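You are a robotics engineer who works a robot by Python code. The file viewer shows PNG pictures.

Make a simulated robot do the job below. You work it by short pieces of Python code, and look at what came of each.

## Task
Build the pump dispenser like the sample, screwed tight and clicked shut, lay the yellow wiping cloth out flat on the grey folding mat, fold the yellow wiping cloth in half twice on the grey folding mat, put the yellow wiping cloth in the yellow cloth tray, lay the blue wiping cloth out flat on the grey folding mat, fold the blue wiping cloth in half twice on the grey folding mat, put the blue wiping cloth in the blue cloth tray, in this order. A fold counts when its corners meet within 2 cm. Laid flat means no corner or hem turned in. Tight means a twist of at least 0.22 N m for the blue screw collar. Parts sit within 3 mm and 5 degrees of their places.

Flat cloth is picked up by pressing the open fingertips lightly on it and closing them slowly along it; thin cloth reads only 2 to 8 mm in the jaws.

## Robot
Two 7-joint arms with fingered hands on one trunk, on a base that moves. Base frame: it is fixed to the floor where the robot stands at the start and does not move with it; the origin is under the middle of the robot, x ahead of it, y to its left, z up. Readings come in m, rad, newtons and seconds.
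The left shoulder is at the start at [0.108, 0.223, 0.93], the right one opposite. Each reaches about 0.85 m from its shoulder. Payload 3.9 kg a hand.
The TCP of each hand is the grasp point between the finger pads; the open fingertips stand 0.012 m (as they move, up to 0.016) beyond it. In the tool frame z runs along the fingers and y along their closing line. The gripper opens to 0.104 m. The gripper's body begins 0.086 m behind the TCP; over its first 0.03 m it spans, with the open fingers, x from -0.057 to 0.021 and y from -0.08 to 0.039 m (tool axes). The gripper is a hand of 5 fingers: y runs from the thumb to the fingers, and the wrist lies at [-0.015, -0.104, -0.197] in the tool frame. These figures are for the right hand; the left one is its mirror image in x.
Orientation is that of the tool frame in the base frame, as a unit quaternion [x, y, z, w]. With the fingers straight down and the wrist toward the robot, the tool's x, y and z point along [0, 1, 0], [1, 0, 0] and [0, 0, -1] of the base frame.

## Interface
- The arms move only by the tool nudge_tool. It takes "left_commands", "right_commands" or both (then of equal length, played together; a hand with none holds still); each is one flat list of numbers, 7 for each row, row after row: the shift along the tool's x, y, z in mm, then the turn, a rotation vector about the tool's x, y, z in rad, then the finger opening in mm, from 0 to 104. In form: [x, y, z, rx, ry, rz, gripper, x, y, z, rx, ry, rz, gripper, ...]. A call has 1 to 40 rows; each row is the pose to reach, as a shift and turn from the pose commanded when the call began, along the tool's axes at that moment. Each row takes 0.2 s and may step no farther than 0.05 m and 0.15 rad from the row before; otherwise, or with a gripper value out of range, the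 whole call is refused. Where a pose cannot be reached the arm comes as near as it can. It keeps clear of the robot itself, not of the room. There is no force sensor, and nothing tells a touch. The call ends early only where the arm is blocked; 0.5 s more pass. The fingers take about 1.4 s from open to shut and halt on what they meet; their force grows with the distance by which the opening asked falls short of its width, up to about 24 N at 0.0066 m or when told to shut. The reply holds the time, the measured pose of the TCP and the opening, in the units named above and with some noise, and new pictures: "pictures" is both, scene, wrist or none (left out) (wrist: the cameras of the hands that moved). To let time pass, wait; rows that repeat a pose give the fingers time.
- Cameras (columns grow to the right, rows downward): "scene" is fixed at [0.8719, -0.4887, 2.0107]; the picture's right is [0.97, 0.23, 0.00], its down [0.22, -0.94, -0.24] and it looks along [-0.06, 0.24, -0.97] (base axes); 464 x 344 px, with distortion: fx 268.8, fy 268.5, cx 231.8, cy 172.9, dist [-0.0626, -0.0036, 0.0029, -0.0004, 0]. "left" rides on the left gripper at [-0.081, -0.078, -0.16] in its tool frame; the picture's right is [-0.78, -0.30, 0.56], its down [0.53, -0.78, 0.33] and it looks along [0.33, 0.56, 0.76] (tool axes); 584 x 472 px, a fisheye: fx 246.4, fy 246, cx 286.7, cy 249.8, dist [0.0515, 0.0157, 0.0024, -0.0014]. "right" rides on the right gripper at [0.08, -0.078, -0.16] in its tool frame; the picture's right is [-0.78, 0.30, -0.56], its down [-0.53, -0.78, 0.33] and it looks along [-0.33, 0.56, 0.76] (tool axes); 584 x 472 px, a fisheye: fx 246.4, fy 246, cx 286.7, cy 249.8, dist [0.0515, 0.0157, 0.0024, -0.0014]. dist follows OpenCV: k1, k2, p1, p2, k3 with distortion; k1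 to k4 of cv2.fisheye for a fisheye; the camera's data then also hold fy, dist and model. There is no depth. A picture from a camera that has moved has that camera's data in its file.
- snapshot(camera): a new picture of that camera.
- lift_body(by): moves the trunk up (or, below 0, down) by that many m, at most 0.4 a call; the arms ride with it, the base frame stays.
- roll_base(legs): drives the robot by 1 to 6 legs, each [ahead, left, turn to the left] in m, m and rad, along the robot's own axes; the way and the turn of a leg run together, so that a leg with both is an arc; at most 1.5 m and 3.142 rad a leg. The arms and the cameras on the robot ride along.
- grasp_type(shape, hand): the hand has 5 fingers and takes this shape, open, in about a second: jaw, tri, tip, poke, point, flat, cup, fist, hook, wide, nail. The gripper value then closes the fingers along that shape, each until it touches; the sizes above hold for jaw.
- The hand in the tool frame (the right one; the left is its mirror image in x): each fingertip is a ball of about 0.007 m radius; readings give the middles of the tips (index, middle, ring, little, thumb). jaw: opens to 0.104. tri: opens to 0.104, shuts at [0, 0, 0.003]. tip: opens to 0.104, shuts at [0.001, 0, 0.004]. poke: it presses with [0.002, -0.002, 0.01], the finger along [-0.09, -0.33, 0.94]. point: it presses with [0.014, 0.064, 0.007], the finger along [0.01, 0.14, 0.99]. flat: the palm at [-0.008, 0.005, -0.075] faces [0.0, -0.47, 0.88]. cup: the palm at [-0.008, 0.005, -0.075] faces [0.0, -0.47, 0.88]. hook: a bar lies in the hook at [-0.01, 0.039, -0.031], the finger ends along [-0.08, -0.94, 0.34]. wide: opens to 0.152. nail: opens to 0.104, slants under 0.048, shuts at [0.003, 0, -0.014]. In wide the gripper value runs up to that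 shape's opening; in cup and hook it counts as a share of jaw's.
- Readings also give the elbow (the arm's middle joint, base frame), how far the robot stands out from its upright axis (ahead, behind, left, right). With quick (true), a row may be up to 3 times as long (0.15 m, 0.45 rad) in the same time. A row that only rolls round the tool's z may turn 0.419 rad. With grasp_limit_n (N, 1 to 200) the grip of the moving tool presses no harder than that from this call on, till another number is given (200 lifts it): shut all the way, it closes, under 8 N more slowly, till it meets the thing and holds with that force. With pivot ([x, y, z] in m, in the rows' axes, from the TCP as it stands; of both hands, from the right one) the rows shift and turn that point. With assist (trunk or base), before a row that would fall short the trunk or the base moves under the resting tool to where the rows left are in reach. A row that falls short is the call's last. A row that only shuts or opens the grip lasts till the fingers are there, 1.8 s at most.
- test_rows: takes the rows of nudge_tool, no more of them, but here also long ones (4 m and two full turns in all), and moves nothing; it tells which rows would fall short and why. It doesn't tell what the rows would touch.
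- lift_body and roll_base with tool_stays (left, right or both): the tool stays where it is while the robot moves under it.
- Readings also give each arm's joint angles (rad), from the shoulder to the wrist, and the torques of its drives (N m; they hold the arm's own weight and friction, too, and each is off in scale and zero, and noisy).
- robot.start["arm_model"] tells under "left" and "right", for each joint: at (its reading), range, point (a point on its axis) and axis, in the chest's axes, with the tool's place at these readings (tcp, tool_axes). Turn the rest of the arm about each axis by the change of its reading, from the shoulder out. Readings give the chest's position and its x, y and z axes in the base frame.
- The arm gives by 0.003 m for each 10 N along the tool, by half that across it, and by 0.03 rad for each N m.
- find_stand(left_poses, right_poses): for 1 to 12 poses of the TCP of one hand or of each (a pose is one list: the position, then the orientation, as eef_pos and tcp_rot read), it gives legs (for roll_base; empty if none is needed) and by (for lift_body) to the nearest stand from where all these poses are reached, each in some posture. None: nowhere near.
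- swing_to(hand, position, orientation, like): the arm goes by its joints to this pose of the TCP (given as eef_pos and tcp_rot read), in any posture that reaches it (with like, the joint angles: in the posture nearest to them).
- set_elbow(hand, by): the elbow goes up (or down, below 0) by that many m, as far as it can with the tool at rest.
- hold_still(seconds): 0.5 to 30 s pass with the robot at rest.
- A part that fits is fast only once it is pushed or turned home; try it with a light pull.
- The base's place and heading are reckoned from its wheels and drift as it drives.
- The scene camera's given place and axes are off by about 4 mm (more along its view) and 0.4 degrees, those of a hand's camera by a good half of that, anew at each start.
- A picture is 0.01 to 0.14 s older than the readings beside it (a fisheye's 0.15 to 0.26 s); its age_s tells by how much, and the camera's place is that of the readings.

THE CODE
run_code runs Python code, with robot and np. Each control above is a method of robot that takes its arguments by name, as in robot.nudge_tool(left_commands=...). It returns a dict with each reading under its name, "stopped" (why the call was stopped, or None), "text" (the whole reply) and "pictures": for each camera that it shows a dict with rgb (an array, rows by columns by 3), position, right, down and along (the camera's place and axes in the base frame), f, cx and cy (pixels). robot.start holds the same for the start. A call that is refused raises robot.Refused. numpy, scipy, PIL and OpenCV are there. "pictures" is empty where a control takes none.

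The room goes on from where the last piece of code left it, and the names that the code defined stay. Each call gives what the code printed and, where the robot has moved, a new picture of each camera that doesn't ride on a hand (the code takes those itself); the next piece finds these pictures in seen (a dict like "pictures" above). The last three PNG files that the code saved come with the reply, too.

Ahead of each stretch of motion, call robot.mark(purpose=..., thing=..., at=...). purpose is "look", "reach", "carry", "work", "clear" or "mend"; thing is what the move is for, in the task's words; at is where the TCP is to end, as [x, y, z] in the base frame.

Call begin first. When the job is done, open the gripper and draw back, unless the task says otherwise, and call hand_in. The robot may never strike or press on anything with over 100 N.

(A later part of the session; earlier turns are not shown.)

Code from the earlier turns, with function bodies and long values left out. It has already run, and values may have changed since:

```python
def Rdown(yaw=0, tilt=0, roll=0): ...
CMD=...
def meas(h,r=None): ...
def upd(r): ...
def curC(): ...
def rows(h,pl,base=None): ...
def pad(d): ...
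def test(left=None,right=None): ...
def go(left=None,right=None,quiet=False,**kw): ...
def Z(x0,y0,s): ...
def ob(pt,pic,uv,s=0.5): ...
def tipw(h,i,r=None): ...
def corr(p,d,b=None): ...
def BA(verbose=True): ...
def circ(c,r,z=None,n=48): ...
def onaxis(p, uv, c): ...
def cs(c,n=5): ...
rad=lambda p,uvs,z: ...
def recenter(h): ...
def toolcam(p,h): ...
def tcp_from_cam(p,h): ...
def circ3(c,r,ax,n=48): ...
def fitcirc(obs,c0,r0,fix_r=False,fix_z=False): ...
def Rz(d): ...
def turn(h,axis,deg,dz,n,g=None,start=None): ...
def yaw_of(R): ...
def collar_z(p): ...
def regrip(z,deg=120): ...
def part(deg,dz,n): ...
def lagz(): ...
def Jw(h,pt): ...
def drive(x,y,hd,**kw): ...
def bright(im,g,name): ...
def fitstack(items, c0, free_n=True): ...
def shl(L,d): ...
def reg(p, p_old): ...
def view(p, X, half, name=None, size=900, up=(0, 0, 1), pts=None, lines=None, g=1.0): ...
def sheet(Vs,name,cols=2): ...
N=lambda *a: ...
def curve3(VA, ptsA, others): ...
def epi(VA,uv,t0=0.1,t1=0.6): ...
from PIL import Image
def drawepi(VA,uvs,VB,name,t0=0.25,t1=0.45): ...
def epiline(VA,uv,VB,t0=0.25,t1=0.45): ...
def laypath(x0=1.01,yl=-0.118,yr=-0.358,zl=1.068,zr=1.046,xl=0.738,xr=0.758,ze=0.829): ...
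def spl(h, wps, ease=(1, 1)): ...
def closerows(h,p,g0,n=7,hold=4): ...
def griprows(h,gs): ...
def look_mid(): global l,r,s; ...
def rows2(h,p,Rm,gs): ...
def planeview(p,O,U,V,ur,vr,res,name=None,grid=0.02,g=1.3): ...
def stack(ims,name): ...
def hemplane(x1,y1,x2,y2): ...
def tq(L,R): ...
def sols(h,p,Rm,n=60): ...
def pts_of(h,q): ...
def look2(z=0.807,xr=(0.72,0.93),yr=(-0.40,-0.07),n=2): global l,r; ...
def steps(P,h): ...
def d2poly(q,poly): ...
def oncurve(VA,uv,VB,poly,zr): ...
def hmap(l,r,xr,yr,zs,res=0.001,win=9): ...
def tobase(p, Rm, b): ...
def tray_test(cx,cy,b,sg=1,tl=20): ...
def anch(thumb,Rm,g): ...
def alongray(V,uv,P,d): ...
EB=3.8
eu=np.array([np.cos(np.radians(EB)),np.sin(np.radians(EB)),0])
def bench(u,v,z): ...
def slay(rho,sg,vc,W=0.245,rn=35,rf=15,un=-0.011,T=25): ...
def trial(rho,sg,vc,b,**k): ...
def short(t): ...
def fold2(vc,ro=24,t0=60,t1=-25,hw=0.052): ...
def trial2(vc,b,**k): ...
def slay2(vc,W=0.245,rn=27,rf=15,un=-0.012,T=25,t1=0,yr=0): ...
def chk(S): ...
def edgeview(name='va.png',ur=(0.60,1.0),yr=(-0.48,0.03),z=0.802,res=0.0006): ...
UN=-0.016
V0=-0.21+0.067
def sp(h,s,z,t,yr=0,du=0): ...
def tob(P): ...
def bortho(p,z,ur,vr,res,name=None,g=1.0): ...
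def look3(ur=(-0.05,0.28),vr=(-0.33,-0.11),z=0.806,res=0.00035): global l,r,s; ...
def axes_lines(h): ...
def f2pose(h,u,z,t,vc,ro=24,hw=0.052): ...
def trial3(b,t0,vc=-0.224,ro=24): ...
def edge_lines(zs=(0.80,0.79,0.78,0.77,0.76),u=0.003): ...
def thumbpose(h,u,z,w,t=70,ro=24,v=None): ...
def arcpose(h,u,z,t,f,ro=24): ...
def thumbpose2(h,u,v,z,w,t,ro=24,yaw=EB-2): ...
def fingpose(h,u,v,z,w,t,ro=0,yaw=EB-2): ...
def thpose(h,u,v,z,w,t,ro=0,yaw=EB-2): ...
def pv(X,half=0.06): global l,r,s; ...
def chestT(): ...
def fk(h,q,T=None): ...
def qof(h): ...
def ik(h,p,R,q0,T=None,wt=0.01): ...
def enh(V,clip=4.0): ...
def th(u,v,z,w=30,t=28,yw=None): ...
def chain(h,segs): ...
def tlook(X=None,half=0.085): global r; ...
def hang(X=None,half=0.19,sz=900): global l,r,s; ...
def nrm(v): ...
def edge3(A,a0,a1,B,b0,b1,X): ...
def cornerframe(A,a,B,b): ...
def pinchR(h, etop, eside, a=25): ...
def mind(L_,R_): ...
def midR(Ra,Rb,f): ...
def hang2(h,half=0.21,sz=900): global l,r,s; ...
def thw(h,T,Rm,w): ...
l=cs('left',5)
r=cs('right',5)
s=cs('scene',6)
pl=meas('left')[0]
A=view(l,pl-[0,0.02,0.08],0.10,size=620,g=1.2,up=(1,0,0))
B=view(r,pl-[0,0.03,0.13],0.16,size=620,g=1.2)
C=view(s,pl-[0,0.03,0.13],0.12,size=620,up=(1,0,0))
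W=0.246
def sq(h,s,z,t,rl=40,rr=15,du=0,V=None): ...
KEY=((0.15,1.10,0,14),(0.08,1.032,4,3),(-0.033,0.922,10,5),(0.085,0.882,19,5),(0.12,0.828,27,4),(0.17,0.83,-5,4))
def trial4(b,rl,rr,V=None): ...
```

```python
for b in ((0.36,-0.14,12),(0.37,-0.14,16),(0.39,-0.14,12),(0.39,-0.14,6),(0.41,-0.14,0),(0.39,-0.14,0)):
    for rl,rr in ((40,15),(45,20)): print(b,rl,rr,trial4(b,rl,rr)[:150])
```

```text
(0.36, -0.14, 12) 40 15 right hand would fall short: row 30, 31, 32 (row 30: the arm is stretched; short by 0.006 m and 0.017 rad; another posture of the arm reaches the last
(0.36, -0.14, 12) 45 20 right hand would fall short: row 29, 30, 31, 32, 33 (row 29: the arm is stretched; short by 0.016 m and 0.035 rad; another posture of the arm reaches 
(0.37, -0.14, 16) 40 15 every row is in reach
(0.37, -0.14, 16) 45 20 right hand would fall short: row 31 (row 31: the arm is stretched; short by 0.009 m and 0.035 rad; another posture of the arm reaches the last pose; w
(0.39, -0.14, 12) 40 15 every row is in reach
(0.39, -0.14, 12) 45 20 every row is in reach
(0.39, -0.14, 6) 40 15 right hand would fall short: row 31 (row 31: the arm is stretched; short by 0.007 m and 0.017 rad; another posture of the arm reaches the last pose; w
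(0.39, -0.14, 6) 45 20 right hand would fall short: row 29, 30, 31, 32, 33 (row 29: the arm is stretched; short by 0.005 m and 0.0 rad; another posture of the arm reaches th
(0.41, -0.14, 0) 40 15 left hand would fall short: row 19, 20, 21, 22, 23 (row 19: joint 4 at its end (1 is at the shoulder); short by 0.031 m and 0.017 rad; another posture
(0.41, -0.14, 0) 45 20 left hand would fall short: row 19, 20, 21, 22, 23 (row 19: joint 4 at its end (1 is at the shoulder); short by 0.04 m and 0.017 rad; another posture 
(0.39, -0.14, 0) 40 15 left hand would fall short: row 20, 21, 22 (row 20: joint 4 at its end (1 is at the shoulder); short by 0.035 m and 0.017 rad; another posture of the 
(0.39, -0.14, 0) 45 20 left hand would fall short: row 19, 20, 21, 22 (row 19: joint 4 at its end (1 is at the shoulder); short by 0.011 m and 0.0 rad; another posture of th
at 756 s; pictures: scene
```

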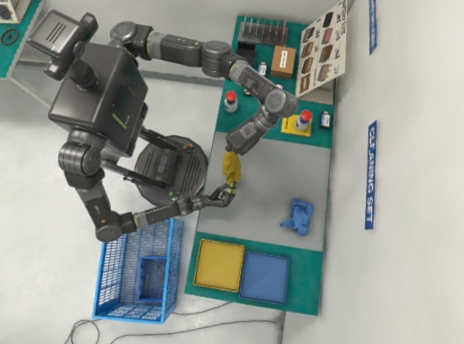

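```python
robot.mark(purpose='mend',thing='yellow wiping cloth, first fold anew on the mat',at=bench(0.11,-0.263,0.83).round(3).tolist())
drive(0.39,-0.136,12.5)
W=0.243
def sq(h,s,z,t,du=0,rl=42,rr=18):
    if h=='left': return bench(UN+du,V0-s,z+0.001),Rdown(EB-90,-t,rl)
    return bench(UN+W+du,V0-s,z),Rdown(EB+90,t,rr)
def spread(n,ends,bulge=(0,0,0),dmax=0.243,rl=None):
    P={h:spl(h,[(ends[h][0],ends[h][1],0,n)]) for h in ends}
    for i,(a,b) in enumerate(zip(P['left'],P['right'])):
        f=(i+1)/n;d=b[0]-a[0];dist=np.linalg.norm(d);want=min(dmax,max(dist,0.21+0.0*f));m=(a[0]+b[0])/2+np.array(bulge)*np.sin(np.pi*f)
        a[0]=m-d/dist*want/2;b[0]=m+d/dist*want/2
    return P
P=spread(18,{h:sq(h,0.15,1.105,0) for h in ('left','right')})
print(steps(P['left'],'left'),steps(P['right'],'right'),mind(P['left'],P['right']));print([round(np.linalg.norm(a[0]-b[0]),3) for a,b in zip(P['left'],P['right'])]);test(P['left'],P['right'])
```

```text
left [ 0.8472 -0.0971  1.191 ] err mm [0. 0. 0.] rot [0. 0. 0.] w 0.0001 q [ 1.6  -0.02 -1.04  0.74  2.09 -1.86 -1.23] tau [18.09, 0.78, 4.84, 2.57, 0.82, 0.35, 0.1] elb [0.6745, 0.1325, 1.2643]
right [ 0.8767 -0.1719  0.9573] err mm [0. 0. 0.] rot [0. 0. 0.] w 0.0 q [ 0.07  0.65 -0.64  1.68  0.85  0.45  1.45] tau [7.26, 6.46, 5.23, 5.79, -0.13, 1.17, 0.01] elb [0.5196, -0.5302, 0.977]
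t 757.7 base [0.3881, -0.1332, 0.215] chest [0.3622, -0.1415, 1.2433]
(np.float64(0.022711986394199857), 0.05752845687473428) (np.float64(0.014977606555052094), 0.1252172237380548) [0.242 0.235 0.226 0.216 0.21  0.21  0.21  0.21  0.21  0.21  0.21  0.21  0.21  0.213 0.222 0.231 0.238 0.243]
[np.float64(0.242), np.float64(0.235), np.float64(0.226), np.float64(0.216), np.float64(0.21), np.float64(0.21), np.float64(0.21), np.float64(0.21), np.float64(0.21), np.float64(0.21), np.float64(0.21), np.float64(0.21), np.float64(0.21), np.float64(0.213), np.float64(0.222), np.float64(0.231), np.float64(0.238), np.float64(0.243)]
every row is in reach
left fingertips at the last pose, as now bent (base frame): [[0.659, -0.294, 1.097], [0.674, -0.295, 1.106], [0.638, -0.291, 1.171], [0.644, -0.289, 1.183], [0.667, -0.285, 1.103]]
right fingertips at the last pose, as now bent (base frame): [[0.897, -0.276, 1.104], [0.912, -0.275, 1.098], [0.951, -0.278, 1.16], [0.963, -0.278, 1.161], [0.906, -0.286, 1.102]]
at 758 s; pictures: scene
```

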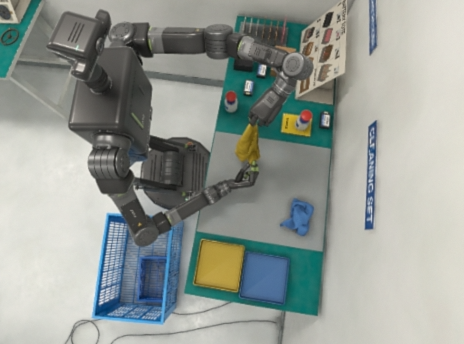

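```python
go(P['left'],P['right']);upd(robot.hold_still(seconds=1.0))
def sheetlook(z=0.97,half=0.18):
    global l,r,s
    l=cs('left',4);r=cs('right',4);s=cs('scene',4)
    m=(meas('left')[0]+meas('right')[0])/2;X=np.array([m[0],m[1],z])
    A=view(l,X,half,size=620,g=1.15);B=view(r,X,half,size=620,g=1.15);C=view(s,X,0.2,size=620,up=eu);sheet([A,B,C],'va.png',3);return A,B,C
A,B,C=sheetlook();print(tob(l['position']),tob(r['position']))
```

```text
left [ 0.6625 -0.293   1.1064] err mm [-2.   0.4  0.4] rot [-0.004  0.    -0.006] w 0.0001 q [ 1.7  -0.19 -1.55  2.15  0.73 -1.35  0.52] tau [10.11, 2.24, 6.93, -0.49, -0.85, 0.27, 0.1] elb [0.6765, 0.0732, 1.2805]
right [ 0.907  -0.2762  1.1054] err mm [0.1 1.1 0.4] rot [-0.004 -0.003 -0.001] w 0.0 q [ 1.67  0.84 -1.56  1.21 -0.85  1.55  2.23] tau [15.85, -0.08, 7.49, -0.16, 0.9, -0.12, 0.01] elb [0.726, -0.5258, 1.2632]
t 764.3 base [0.3881, -0.1332, 0.215] chest [0.3632, -0.1425, 1.2414]
[-0.1824 -0.2156  1.1703] [ 0.1978 -0.3708  1.283 ]
at 766 s; pictures: scene, va.png
```

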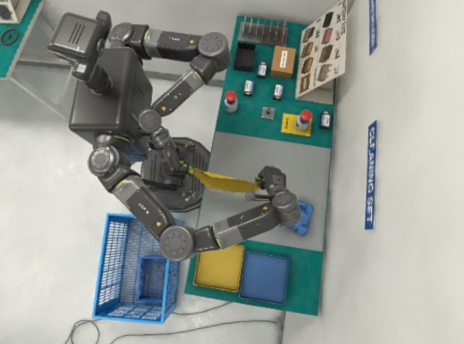

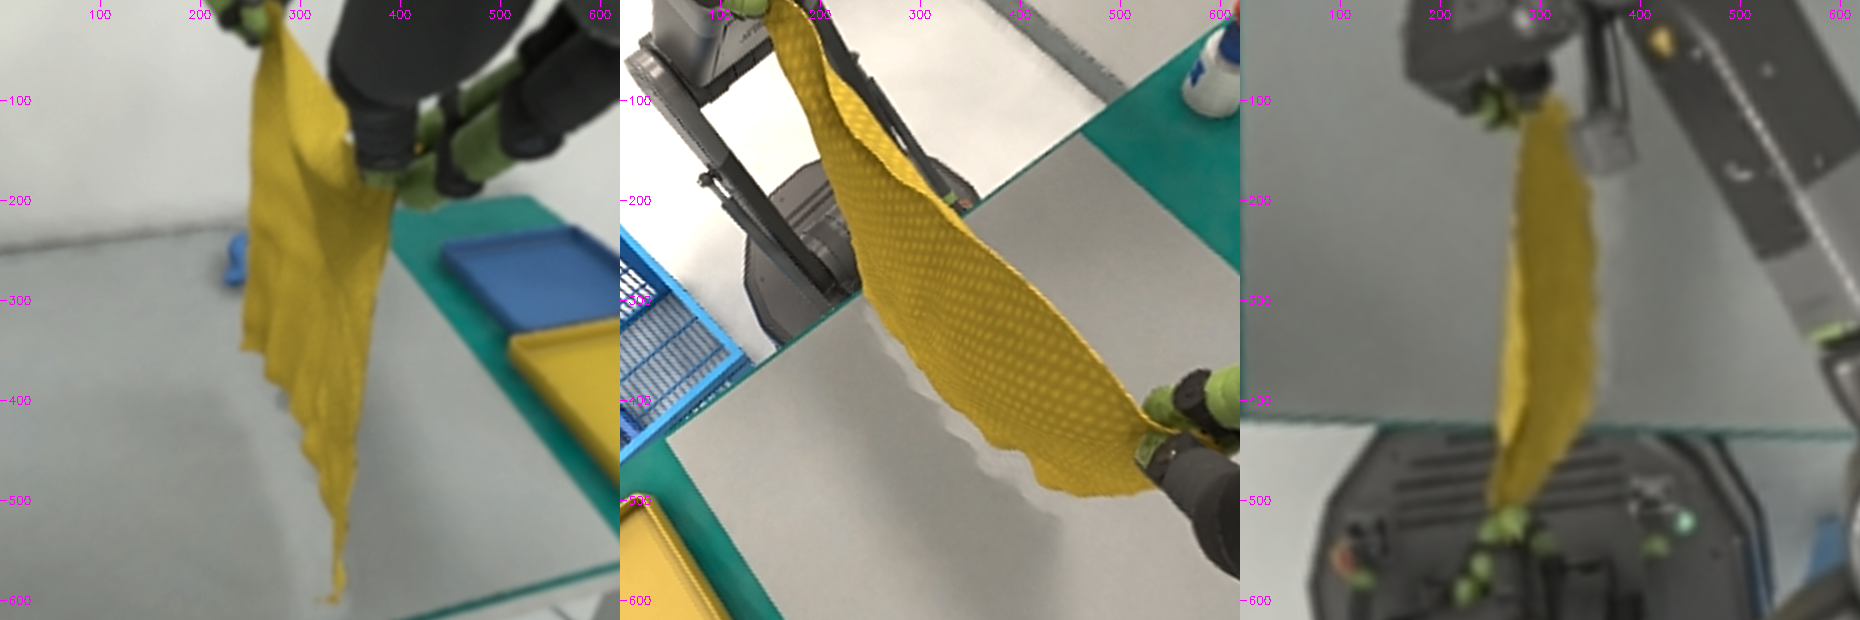

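```python
l=cs('left',8);r=cs('right',8)
Vs=[view(p,X,hf,size=460,g=1.2) for p in (l,r) for X,hf in ((bench(-0.015,-0.293,0.85),0.05),(bench(0.235,-0.293,0.85),0.06),(bench(-0.005,-0.293,1.09),0.04),(bench(0.215,-0.293,1.09),0.04))]
sheet(Vs,'va.png',4)
print([tob(meas(h)[0]) for h in ('left','right')])
```

```text
[array([-0.0174, -0.2926,  1.1061]), array([ 0.227 , -0.2928,  1.1064])]
at 766 s; pictures: va.png
```

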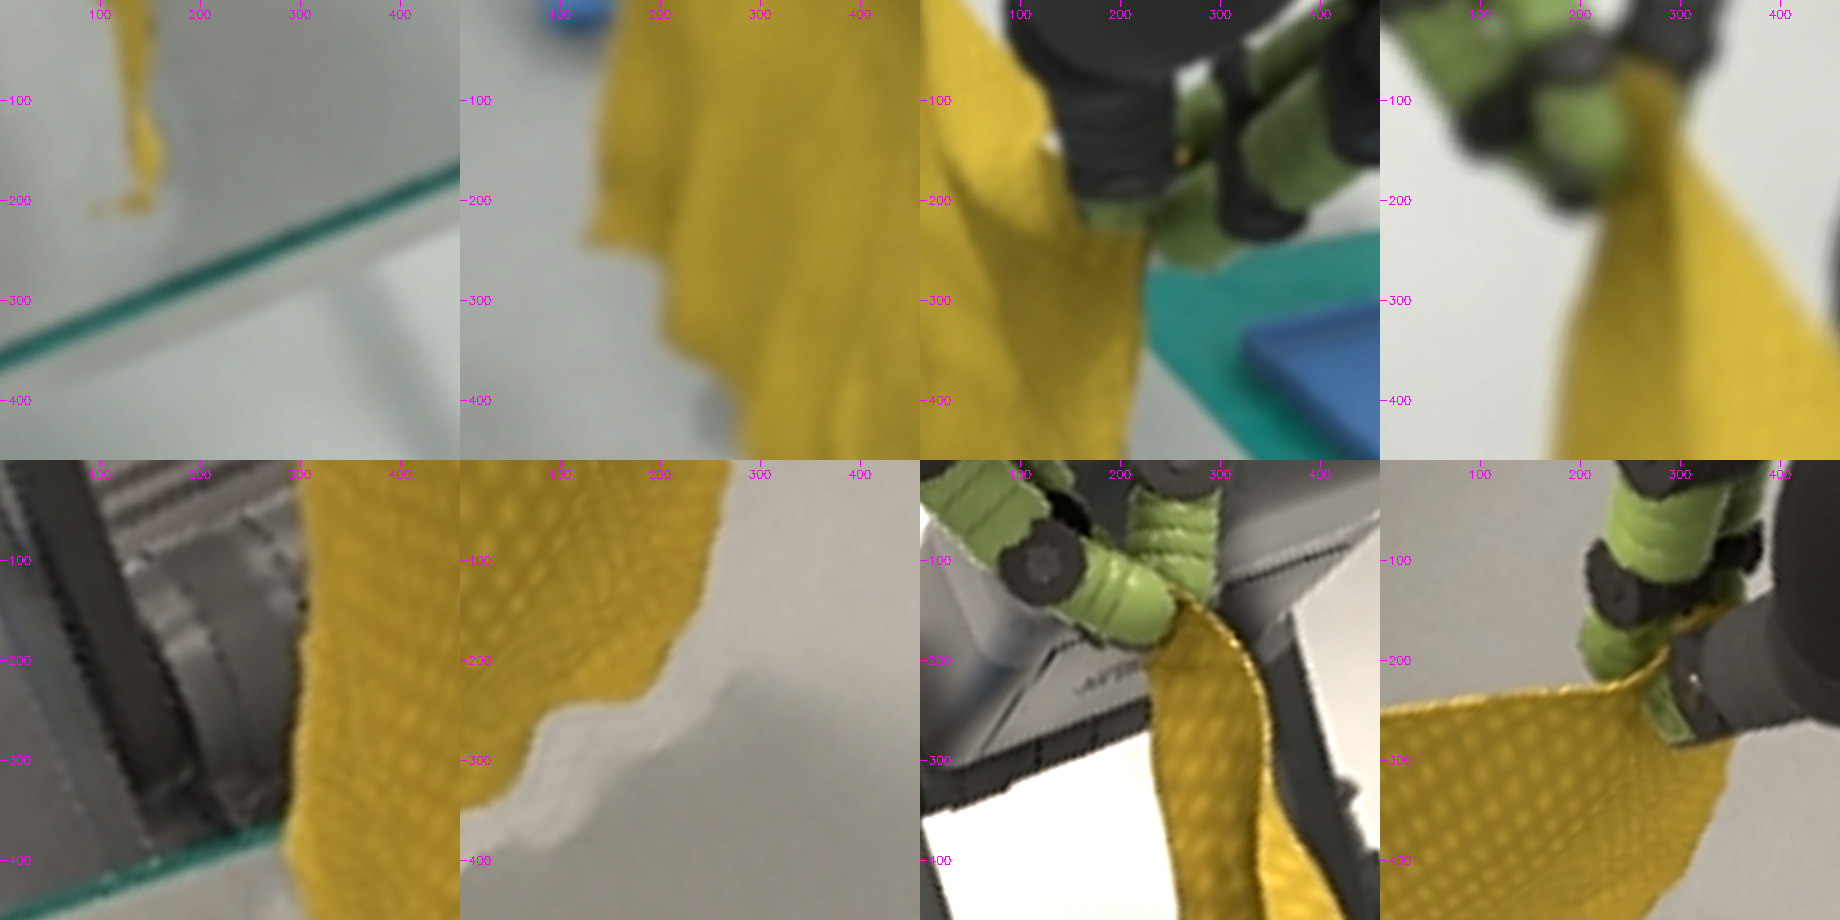

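```python
W=0.250
P={h:spl(h,[(*sq(h,s_,z,t),0,n) for s_,z,t,n in ((0.18,1.078,0,3),(0.172,1.062,0,2),(0.125,1.055,2,4),(0.08,1.032,4,3),(0.02,0.977,8,4),(-0.033,0.922,10,4))]) for h in ('left','right')}
t_=tq(P['left'],P['right']);print(t_)
if t_.startswith('every'):
    go(P['left'],P['right'])
    look3((-0.06,0.29),(-0.34,-0.09),0.803,0.00042)
    Image.fromarray(np.hstack([l['rgb'],r['rgb']])).save('vb.png')
```

```text
every row is in reach
left [ 0.6532 -0.1115  0.9228] err mm [ 0.9 -0.7 -0.2] rot [ 0.001 -0.004  0.001] w 0.0001 q [ 1.18  0.37 -1.93  2.41  0.16 -1.3   0.21] tau [9.7, -0.4, 5.13, 3.72, -0.76, 0.24, 0.17] elb [0.6048, 0.2449, 1.1172]
right [ 0.902  -0.0939  0.9221] err mm [0.2 0.4 0.1] rot [-0.003 -0.002  0.002] w 0.0 q [ 1.28  0.45 -1.55  0.98 -0.83  1.15  2.03] tau [18.8, 2.12, 6.99, 1.1, 0.86, 0.0, 0.05] elb [0.759, -0.4099, 1.157]
t 770.7 base [0.3881, -0.1332, 0.215] chest [0.3623, -0.1399, 1.2455]
left [-0.0152 -0.1107  0.9228] [[-0.0198, -0.1103, 0.9142], [-0.0054, -0.1128, 0.9236], [-0.0128, -0.1026, 0.9226]]
right [ 0.2342 -0.1097  0.9221] [[0.2251, -0.1098, 0.9213], [0.2405, -0.107, 0.9162], [0.2345, -0.1169, 0.9162]]
at 771 s; pictures: scene, va.png, vb.png
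```

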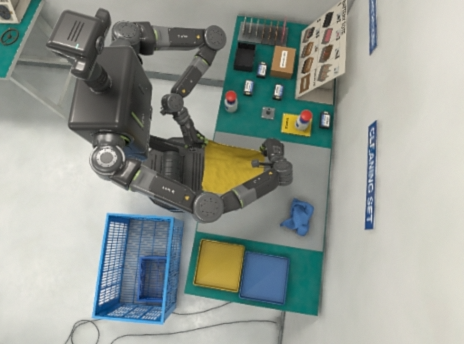

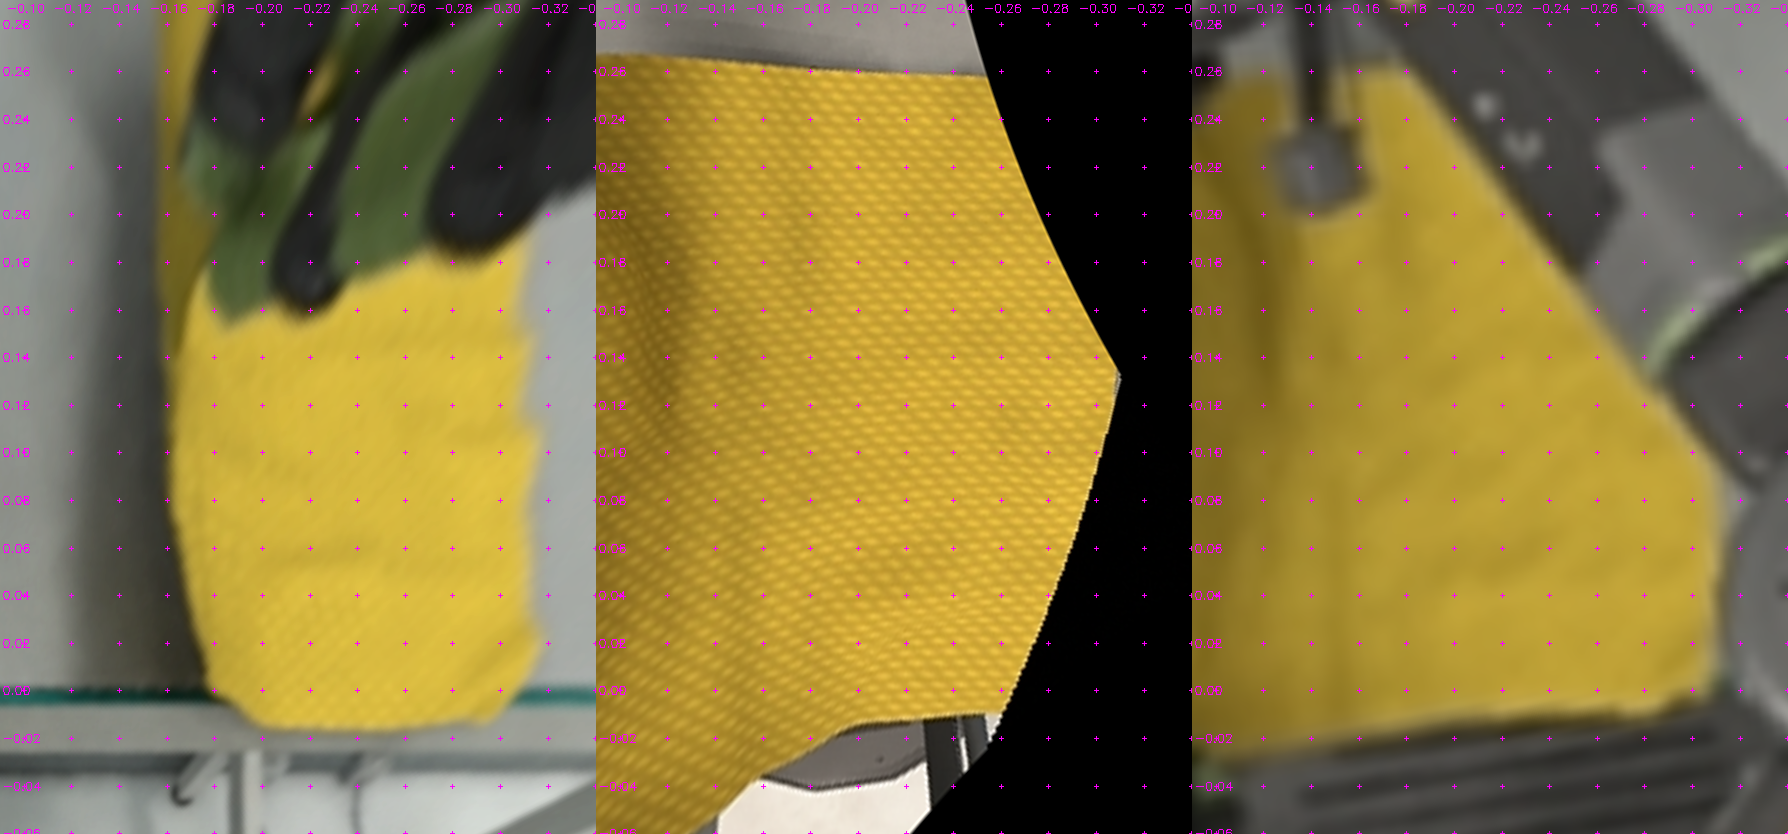

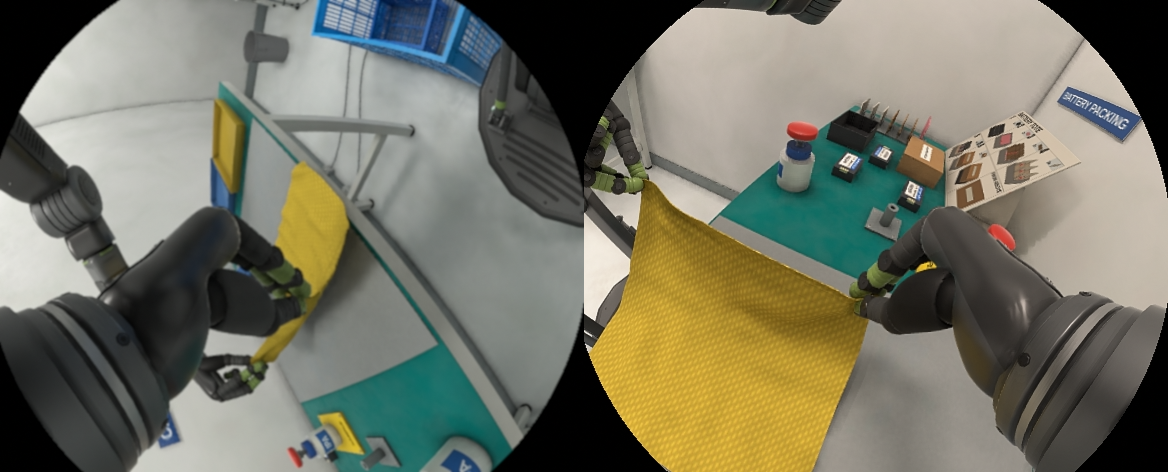

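```python
l=cs('left',10);s=cs('scene',8)
A=view(l,bench(0.0,-0.29,0.80),0.045,size=800,g=1.15);C=view(s,bench(0.02,-0.27,0.80),0.07,size=800,up=eu);sheet([A,C],'va.png');print(tob(l['position']))
```

```text
[-0.1837 -0.0479  1.0011]
at 771 s; pictures: va.png
```

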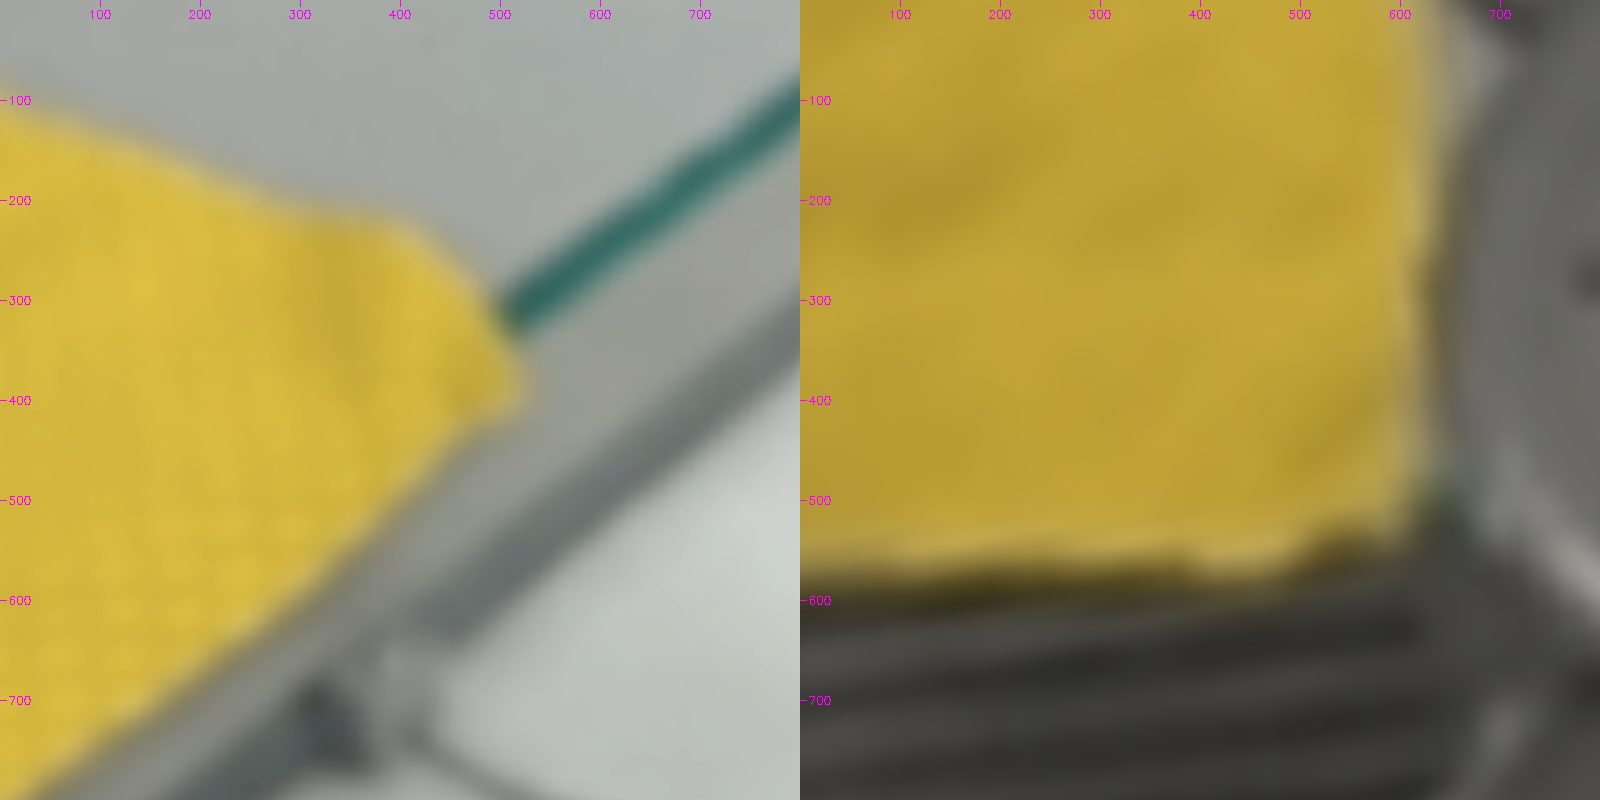

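```python
P={h:spl(h,[(*sq(h,0.04,0.995,6),0,4),(*sq(h,0.125,1.065,2),0,3),(*sq(h,0.158,1.083,0,-0.009),0,2)]) for h in ('left','right')}
sv={h:CMD[h] for h in P};UN=-0.029;V0=-0.123
for h in P:
    CMD[h]=P[h][-1];P[h]+=spl(h,[(*sq(h,s_,z,t),0,n) for s_,z,t,n in ((0.181,1.081,0,3),(0.174,1.062,0,2),(0.125,1.055,2,4),(0.08,1.032,4,3),(0.02,0.977,8,4),(-0.033,0.922,10,4))]);CMD[h]=sv[h]
ext={h:P[h]+[[*sq(h,s_,z,t),0] for s_,z,t in ((0.05,0.91,14),(0.11,0.88,20),(0.15,0.83,27),(0.19,0.83,-5))] for h in P}
t_=tq(ext['left'],ext['right']);print(t_,steps(P['left'],'left'))
if tq(P['left'],P['right']).startswith('every'):
    go(P['left'],P['right'])
    look3((-0.06,0.29),(-0.32,-0.07),0.803,0.00042)
```

```text
every row is in reach (np.float64(0.040938181449256615), 0.023271056693257745)
left [ 0.6381 -0.0912  0.9208] err mm [ 0.1  0.5 -2.2] rot [-0.006  0.002 -0.001] w 0.0001 q [ 1.23  0.43 -2.01  2.48  0.12 -1.29  0.27] tau [9.8, -0.27, 5.02, 3.91, -0.7, 0.17, 0.12] elb [0.6039, 0.2621, 1.129]
right [ 0.8879 -0.0747  0.9224] err mm [0.4 0.5 0.4] rot [-0.002  0.001 -0.002] w 0.0 q [ 1.28  0.45 -1.56  1.06 -0.86  1.09  2.09] tau [17.96, 1.88, 6.84, 1.56, 0.79, -0.2, 0.07] elb [0.76, -0.4114, 1.155]
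t 777.0 base [0.3881, -0.1332, 0.215] chest [0.3611, -0.1407, 1.2424]
left [-0.0289 -0.0895  0.9208] [[-0.0336, -0.0891, 0.9122], [-0.0191, -0.0916, 0.9216], [-0.0265, -0.0813, 0.9205]]
right [ 0.2215 -0.0896  0.9224] [[0.2123, -0.0897, 0.9216], [0.2277, -0.0869, 0.9165], [0.2216, -0.0968, 0.9165]]
at 777 s; pictures: scene, va.png
```

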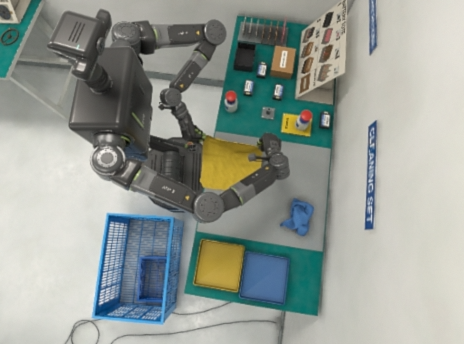

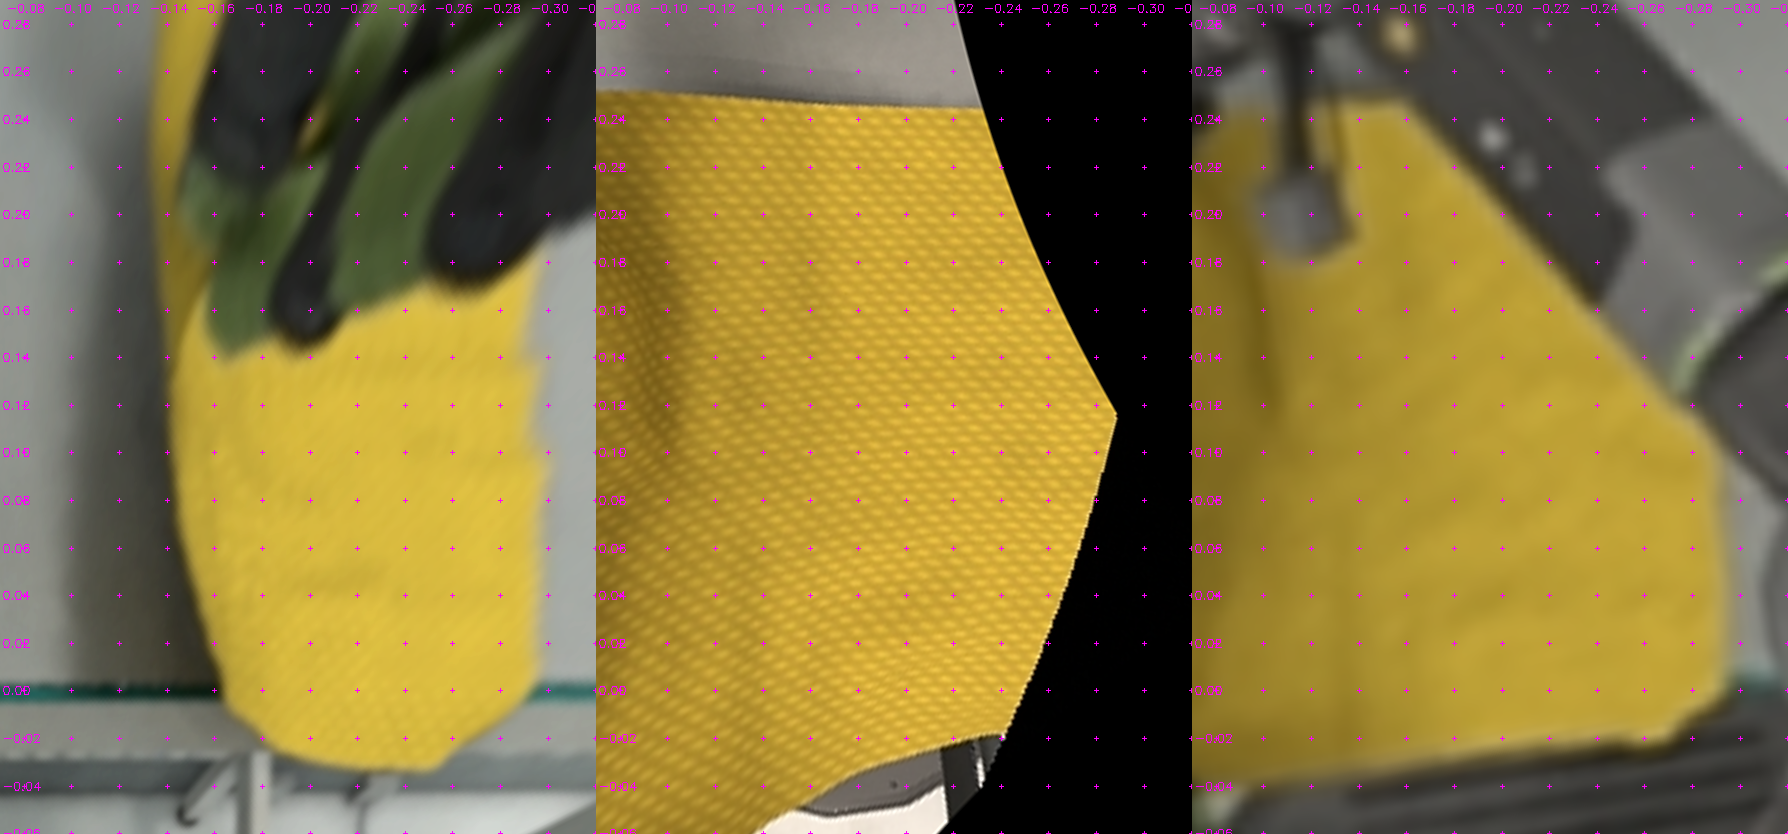

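```python
l=cs('left',10);s=cs('scene',8)
A=view(l,bench(-0.005,-0.275,0.795),0.045,size=800,g=1.15,lines=[np.array([bench(0,-0.293,0.803),bench(-0.027,-0.293,0.803),bench(-0.027,-0.25,0.803)]),np.array([bench(0,-0.293,0.803),bench(-0.012,-0.293,0.779),bench(-0.012,-0.25,0.779)])]);C=view(s,bench(0.01,-0.27,0.80),0.06,size=800,up=eu);sheet([A,C],'va.png');print(tob(l['position']))
```

```text
[-0.1951 -0.026   1.0006]
at 777 s; pictures: va.png
```

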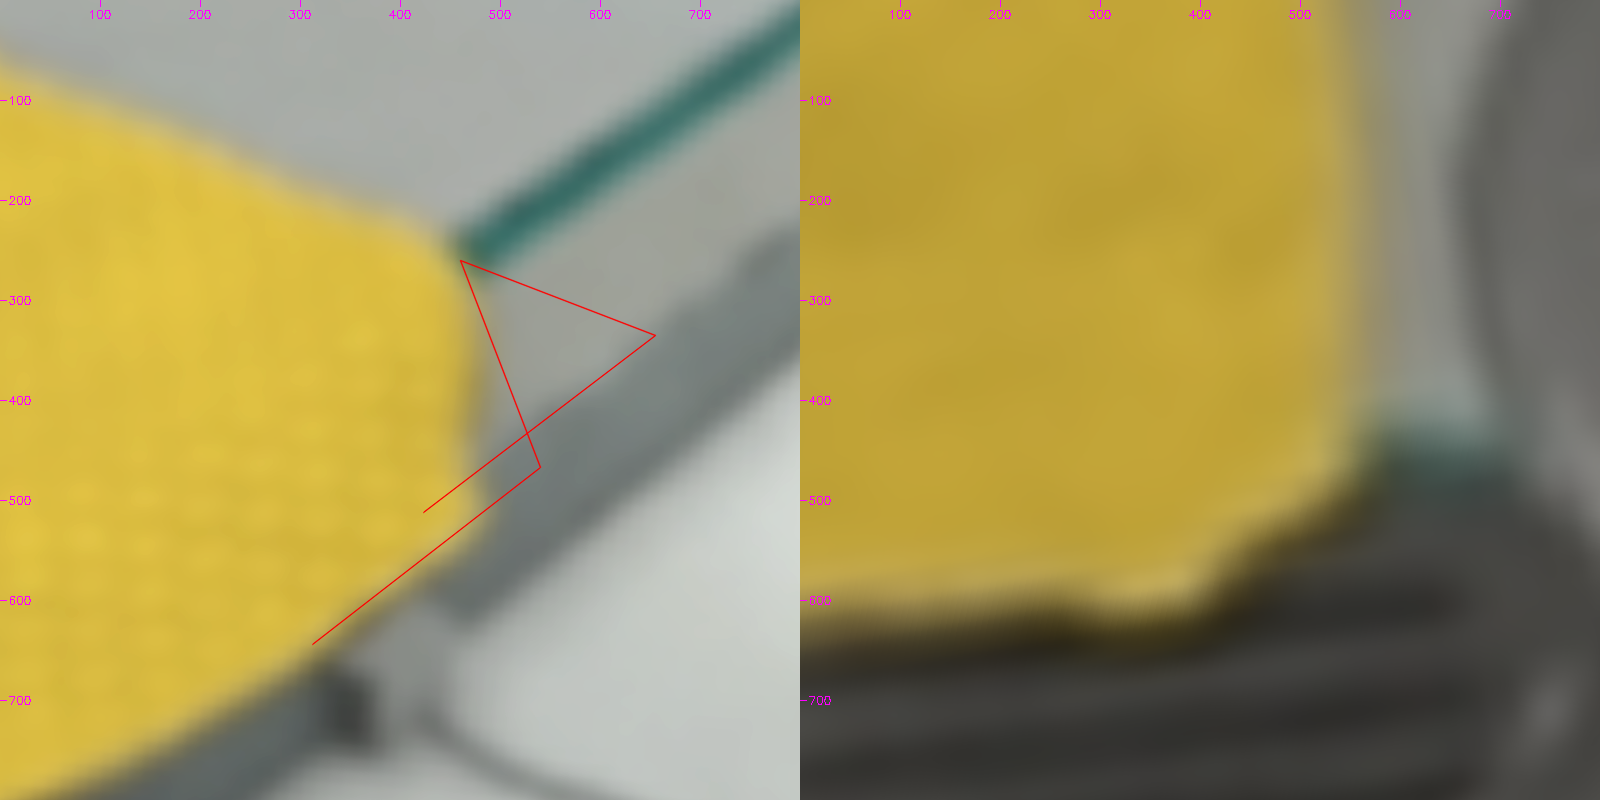

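```python
P={h:spl(h,[(*sq(h,s_,z,t),0,n) for s_,z,t,n in ((0.045,0.914,13,5),(0.105,0.882,19,4),(0.134,0.848,24,3))]) for h in ('left','right')}
t_=tq(P['left'],P['right']);print(t_)
if t_.startswith('every'):
    go(P['left'],P['right'])
    look3((-0.06,0.29),(-0.34,-0.11),0.804,0.00038)
    Image.fromarray(np.hstack([l['rgb'],r['rgb']])).save('vb.png');print(tob(l['position']),tob(r['position']))
```

```text
every row is in reach
left [ 0.6484 -0.2577  0.8484] err mm [-0.7  0.7 -0.6] rot [-0.002 -0.003  0.001] w 0.0001 q [ 0.81 -0.17 -1.83  1.82  0.16 -1.53 -0.07] tau [8.32, -5.35, 4.94, 4.67, -0.65, 0.37, 0.16] elb [0.5892, 0.0617, 1.017]
right [ 0.8984 -0.2428  0.8469] err mm [-0.1 -1.  -1.1] rot [-0.    -0.002  0.001] w 0.0 q [ 1.03  0.64 -1.38  0.74 -0.64  1.4   1.5 ] tau [16.84, 4.74, 5.11, 1.56, 0.91, 0.49, 0.11] elb [0.7167, -0.4731, 1.1013]
t 780.3 base [0.3881, -0.1332, 0.215] chest [0.3625, -0.1425, 1.2432]
left [-0.0297 -0.2563  0.8484] [[-0.0343, -0.2539, 0.8401], [-0.0199, -0.2585, 0.8487], [-0.0273, -0.2483, 0.8502]]
right [ 0.2208 -0.258   0.8469] [[0.2116, -0.258, 0.846], [0.2275, -0.2549, 0.8411], [0.221, -0.2635, 0.8394]]
[-0.1962 -0.2148  0.9391] [ 0.1924 -0.4028  0.9793]
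at 780 s; pictures: scene, va.png, vb.png
```

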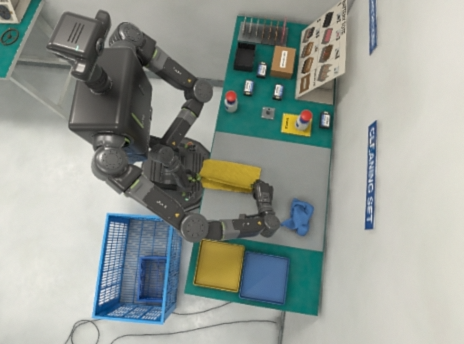

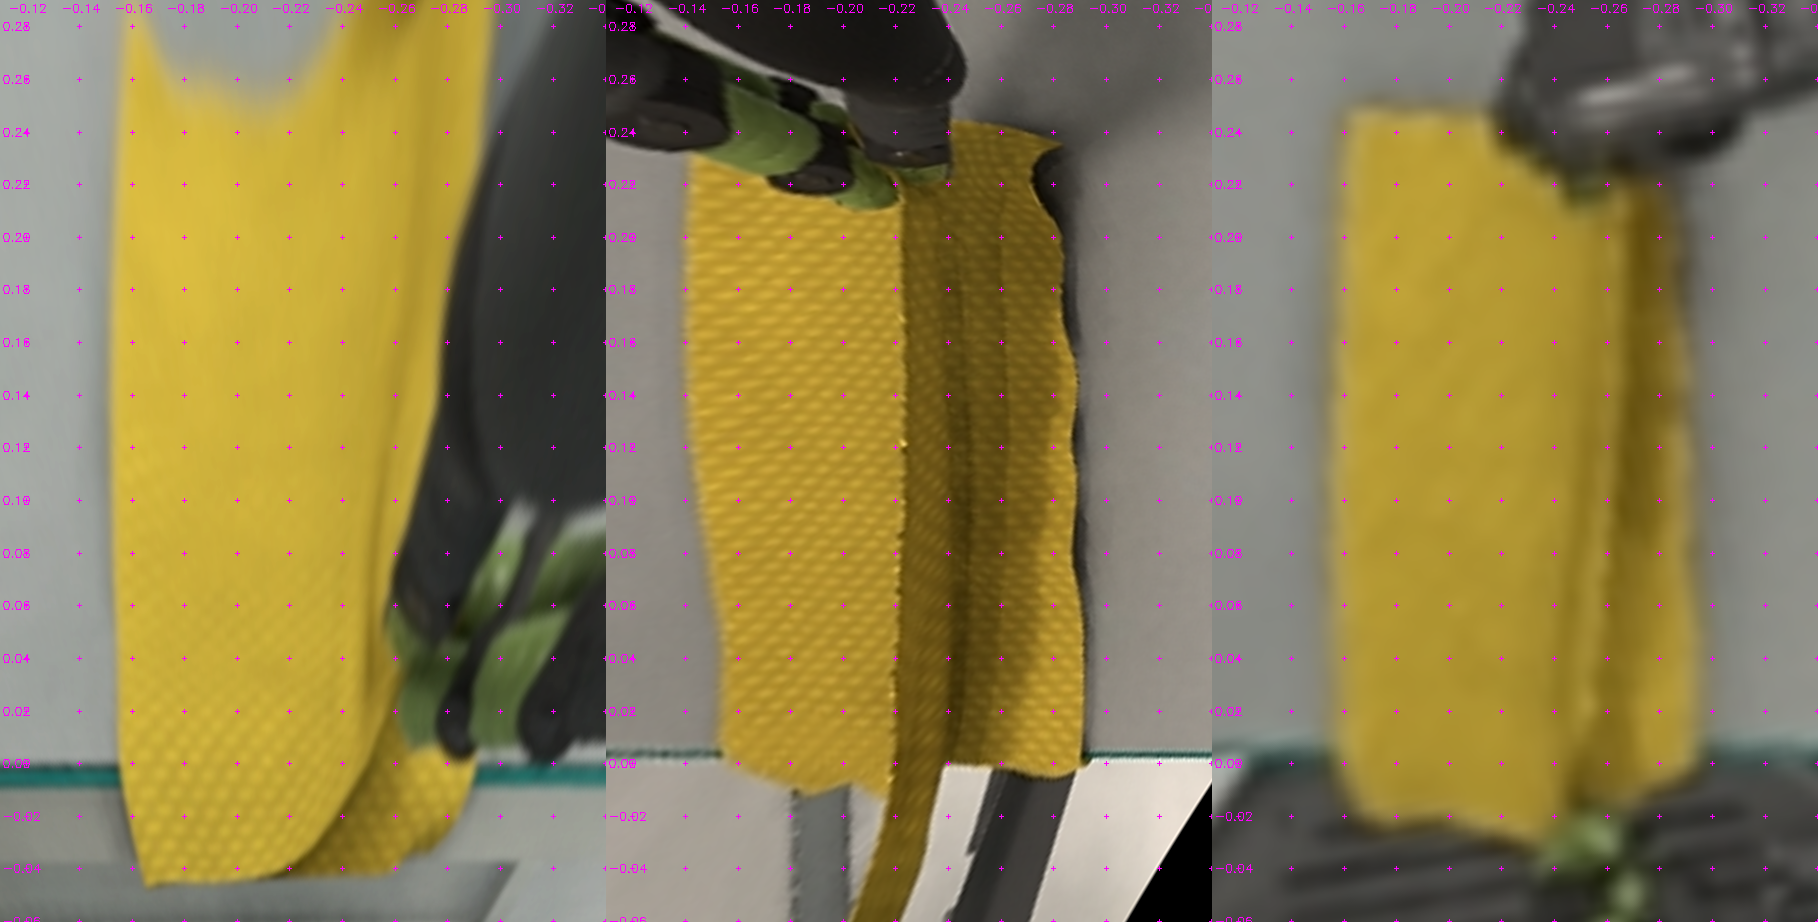

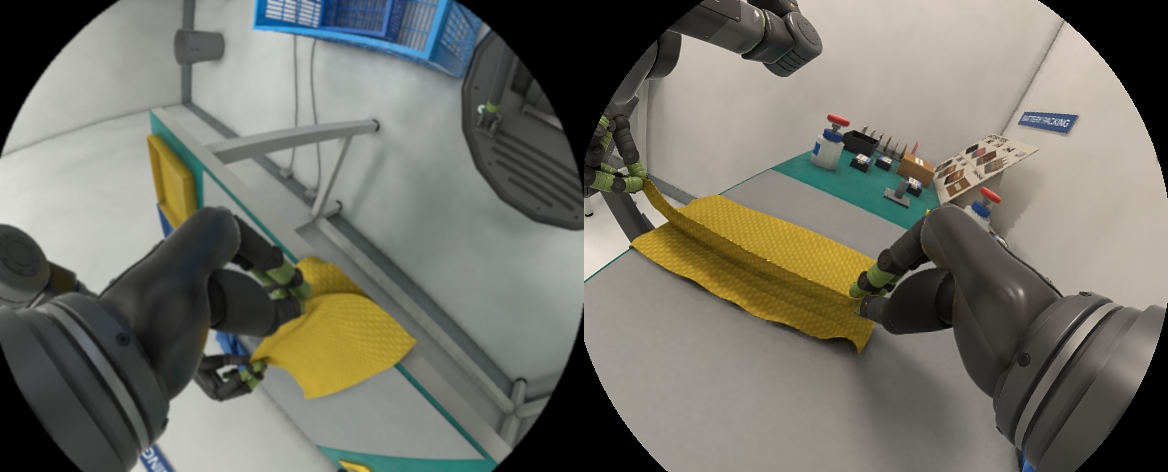

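```python
def tippose(h,which,u,s_,z,w,t,ro):
    Rm=Rdown(EB-90,-t,ro) if h=='left' else Rdown(EB+90,t,ro)
    o=np.array([0,-(w/2000+0.007),0.003]) if which=='t' else np.array([0,(w/2000+0.007),0.004])
    return bench(u,V0-s_,z)-Rm@o,Rm,w
P={'left':spl('left',[(*sq('left',0.150,0.822,27),0,3)]),'right':spl('right',[(*sq('right',0.1435,0.828,27),0,3)])}
sv={h:CMD[h] for h in P}
for h in P: CMD[h]=P[h][-1]
P['left']+=spl('left',[(*tippose('left','t',u,s_,z,w,t,ro),n) for u,s_,z,w,t,ro,n in ((-0.026,0.143,0.824,16,18,40,3),(-0.022,0.152,0.821,30,3,36,3),(-0.018,0.175,0.819,30,-5,32,3),(-0.018,0.192,0.822,30,-6,30,2),(-0.02,0.195,0.86,30,-6,30,2),(-0.03,0.17,0.90,30,0,30,3))])
P['right']+=spl('right',[(*tippose('right','f',u,s_,z,w,t,ro),n) for u,s_,z,w,t,ro,n in ((0.219,0.138,0.827,16,17,14,3),(0.220,0.146,0.823,30,2,10,3),(0.222,0.166,0.821,30,-6,7,3),(0.222,0.183,0.825,30,-7,7,2),(0.22,0.186,0.86,30,-7,8,2),(0.21,0.18,0.90,30,0,10,3))])
for h in P: CMD[h]=sv[h]
t_=tq(P['left'],P['right']);print(t_,steps(P['left'],'left'),steps(P['right'],'right'))
print(min(tob(p+R@[0,-g/2000-0.007,0.003])[2] for p,R,g in P['right']))
if t_.startswith('every'):
    go(P['left'],P['right'])
    look3((-0.06,0.29),(-0.34,-0.11),0.804,0.00038)
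    Image.fromarray(np.hstack([l['rgb'],r['rgb']])).save('vb.png');print(tob(l['position']),tob(r['position']))
```

```text
every row is in reach (np.float64(0.02210183783973249), 0.09029884122027493) (np.float64(0.020255954754071638), 0.09029884122027496)
0.8191567472760461
left [ 0.6502 -0.3147  0.9029] err mm [-0.2  1.7  0.3] rot [-0.002 -0.001 -0.003] w 0.0279 q [ 0.62 -0.11 -1.51  1.91  0.19 -1.31 -0.14] tau [7.22, -7.26, 4.29, 5.7, -0.46, 0.89, 0.14] elb [0.5452, 0.0686, 0.9781]
right [ 0.8932 -0.3105  0.9051] err mm [ 0.4 -0.2  1.2] rot [-0.002 -0.006  0.002] w 0.0287 q [ 1.3   0.95 -1.61  1.32 -0.97  1.15  1.91] tau [14.52, 3.0, 7.01, 1.4, 0.6, -0.1, 0.1] elb [0.6934, -0.5548, 1.1861]
t 785.3 base [0.3881, -0.1332, 0.215] chest [0.3623, -0.1428, 1.2426]
left [-0.0316 -0.3133  0.9029] [[-0.0368, -0.3353, 0.8949], [-0.0223, -0.336, 0.9042], [-0.0295, -0.2905, 0.9]]
right [ 0.2111 -0.3252  0.9051] [[0.2006, -0.3034, 0.9024], [0.219, -0.3036, 0.8992], [0.2105, -0.3473, 0.9022]]
[-0.1805 -0.2373  1.0017] [ 0.155  -0.4041  1.0763]
at 785 s; pictures: scene, va.png, vb.png
```

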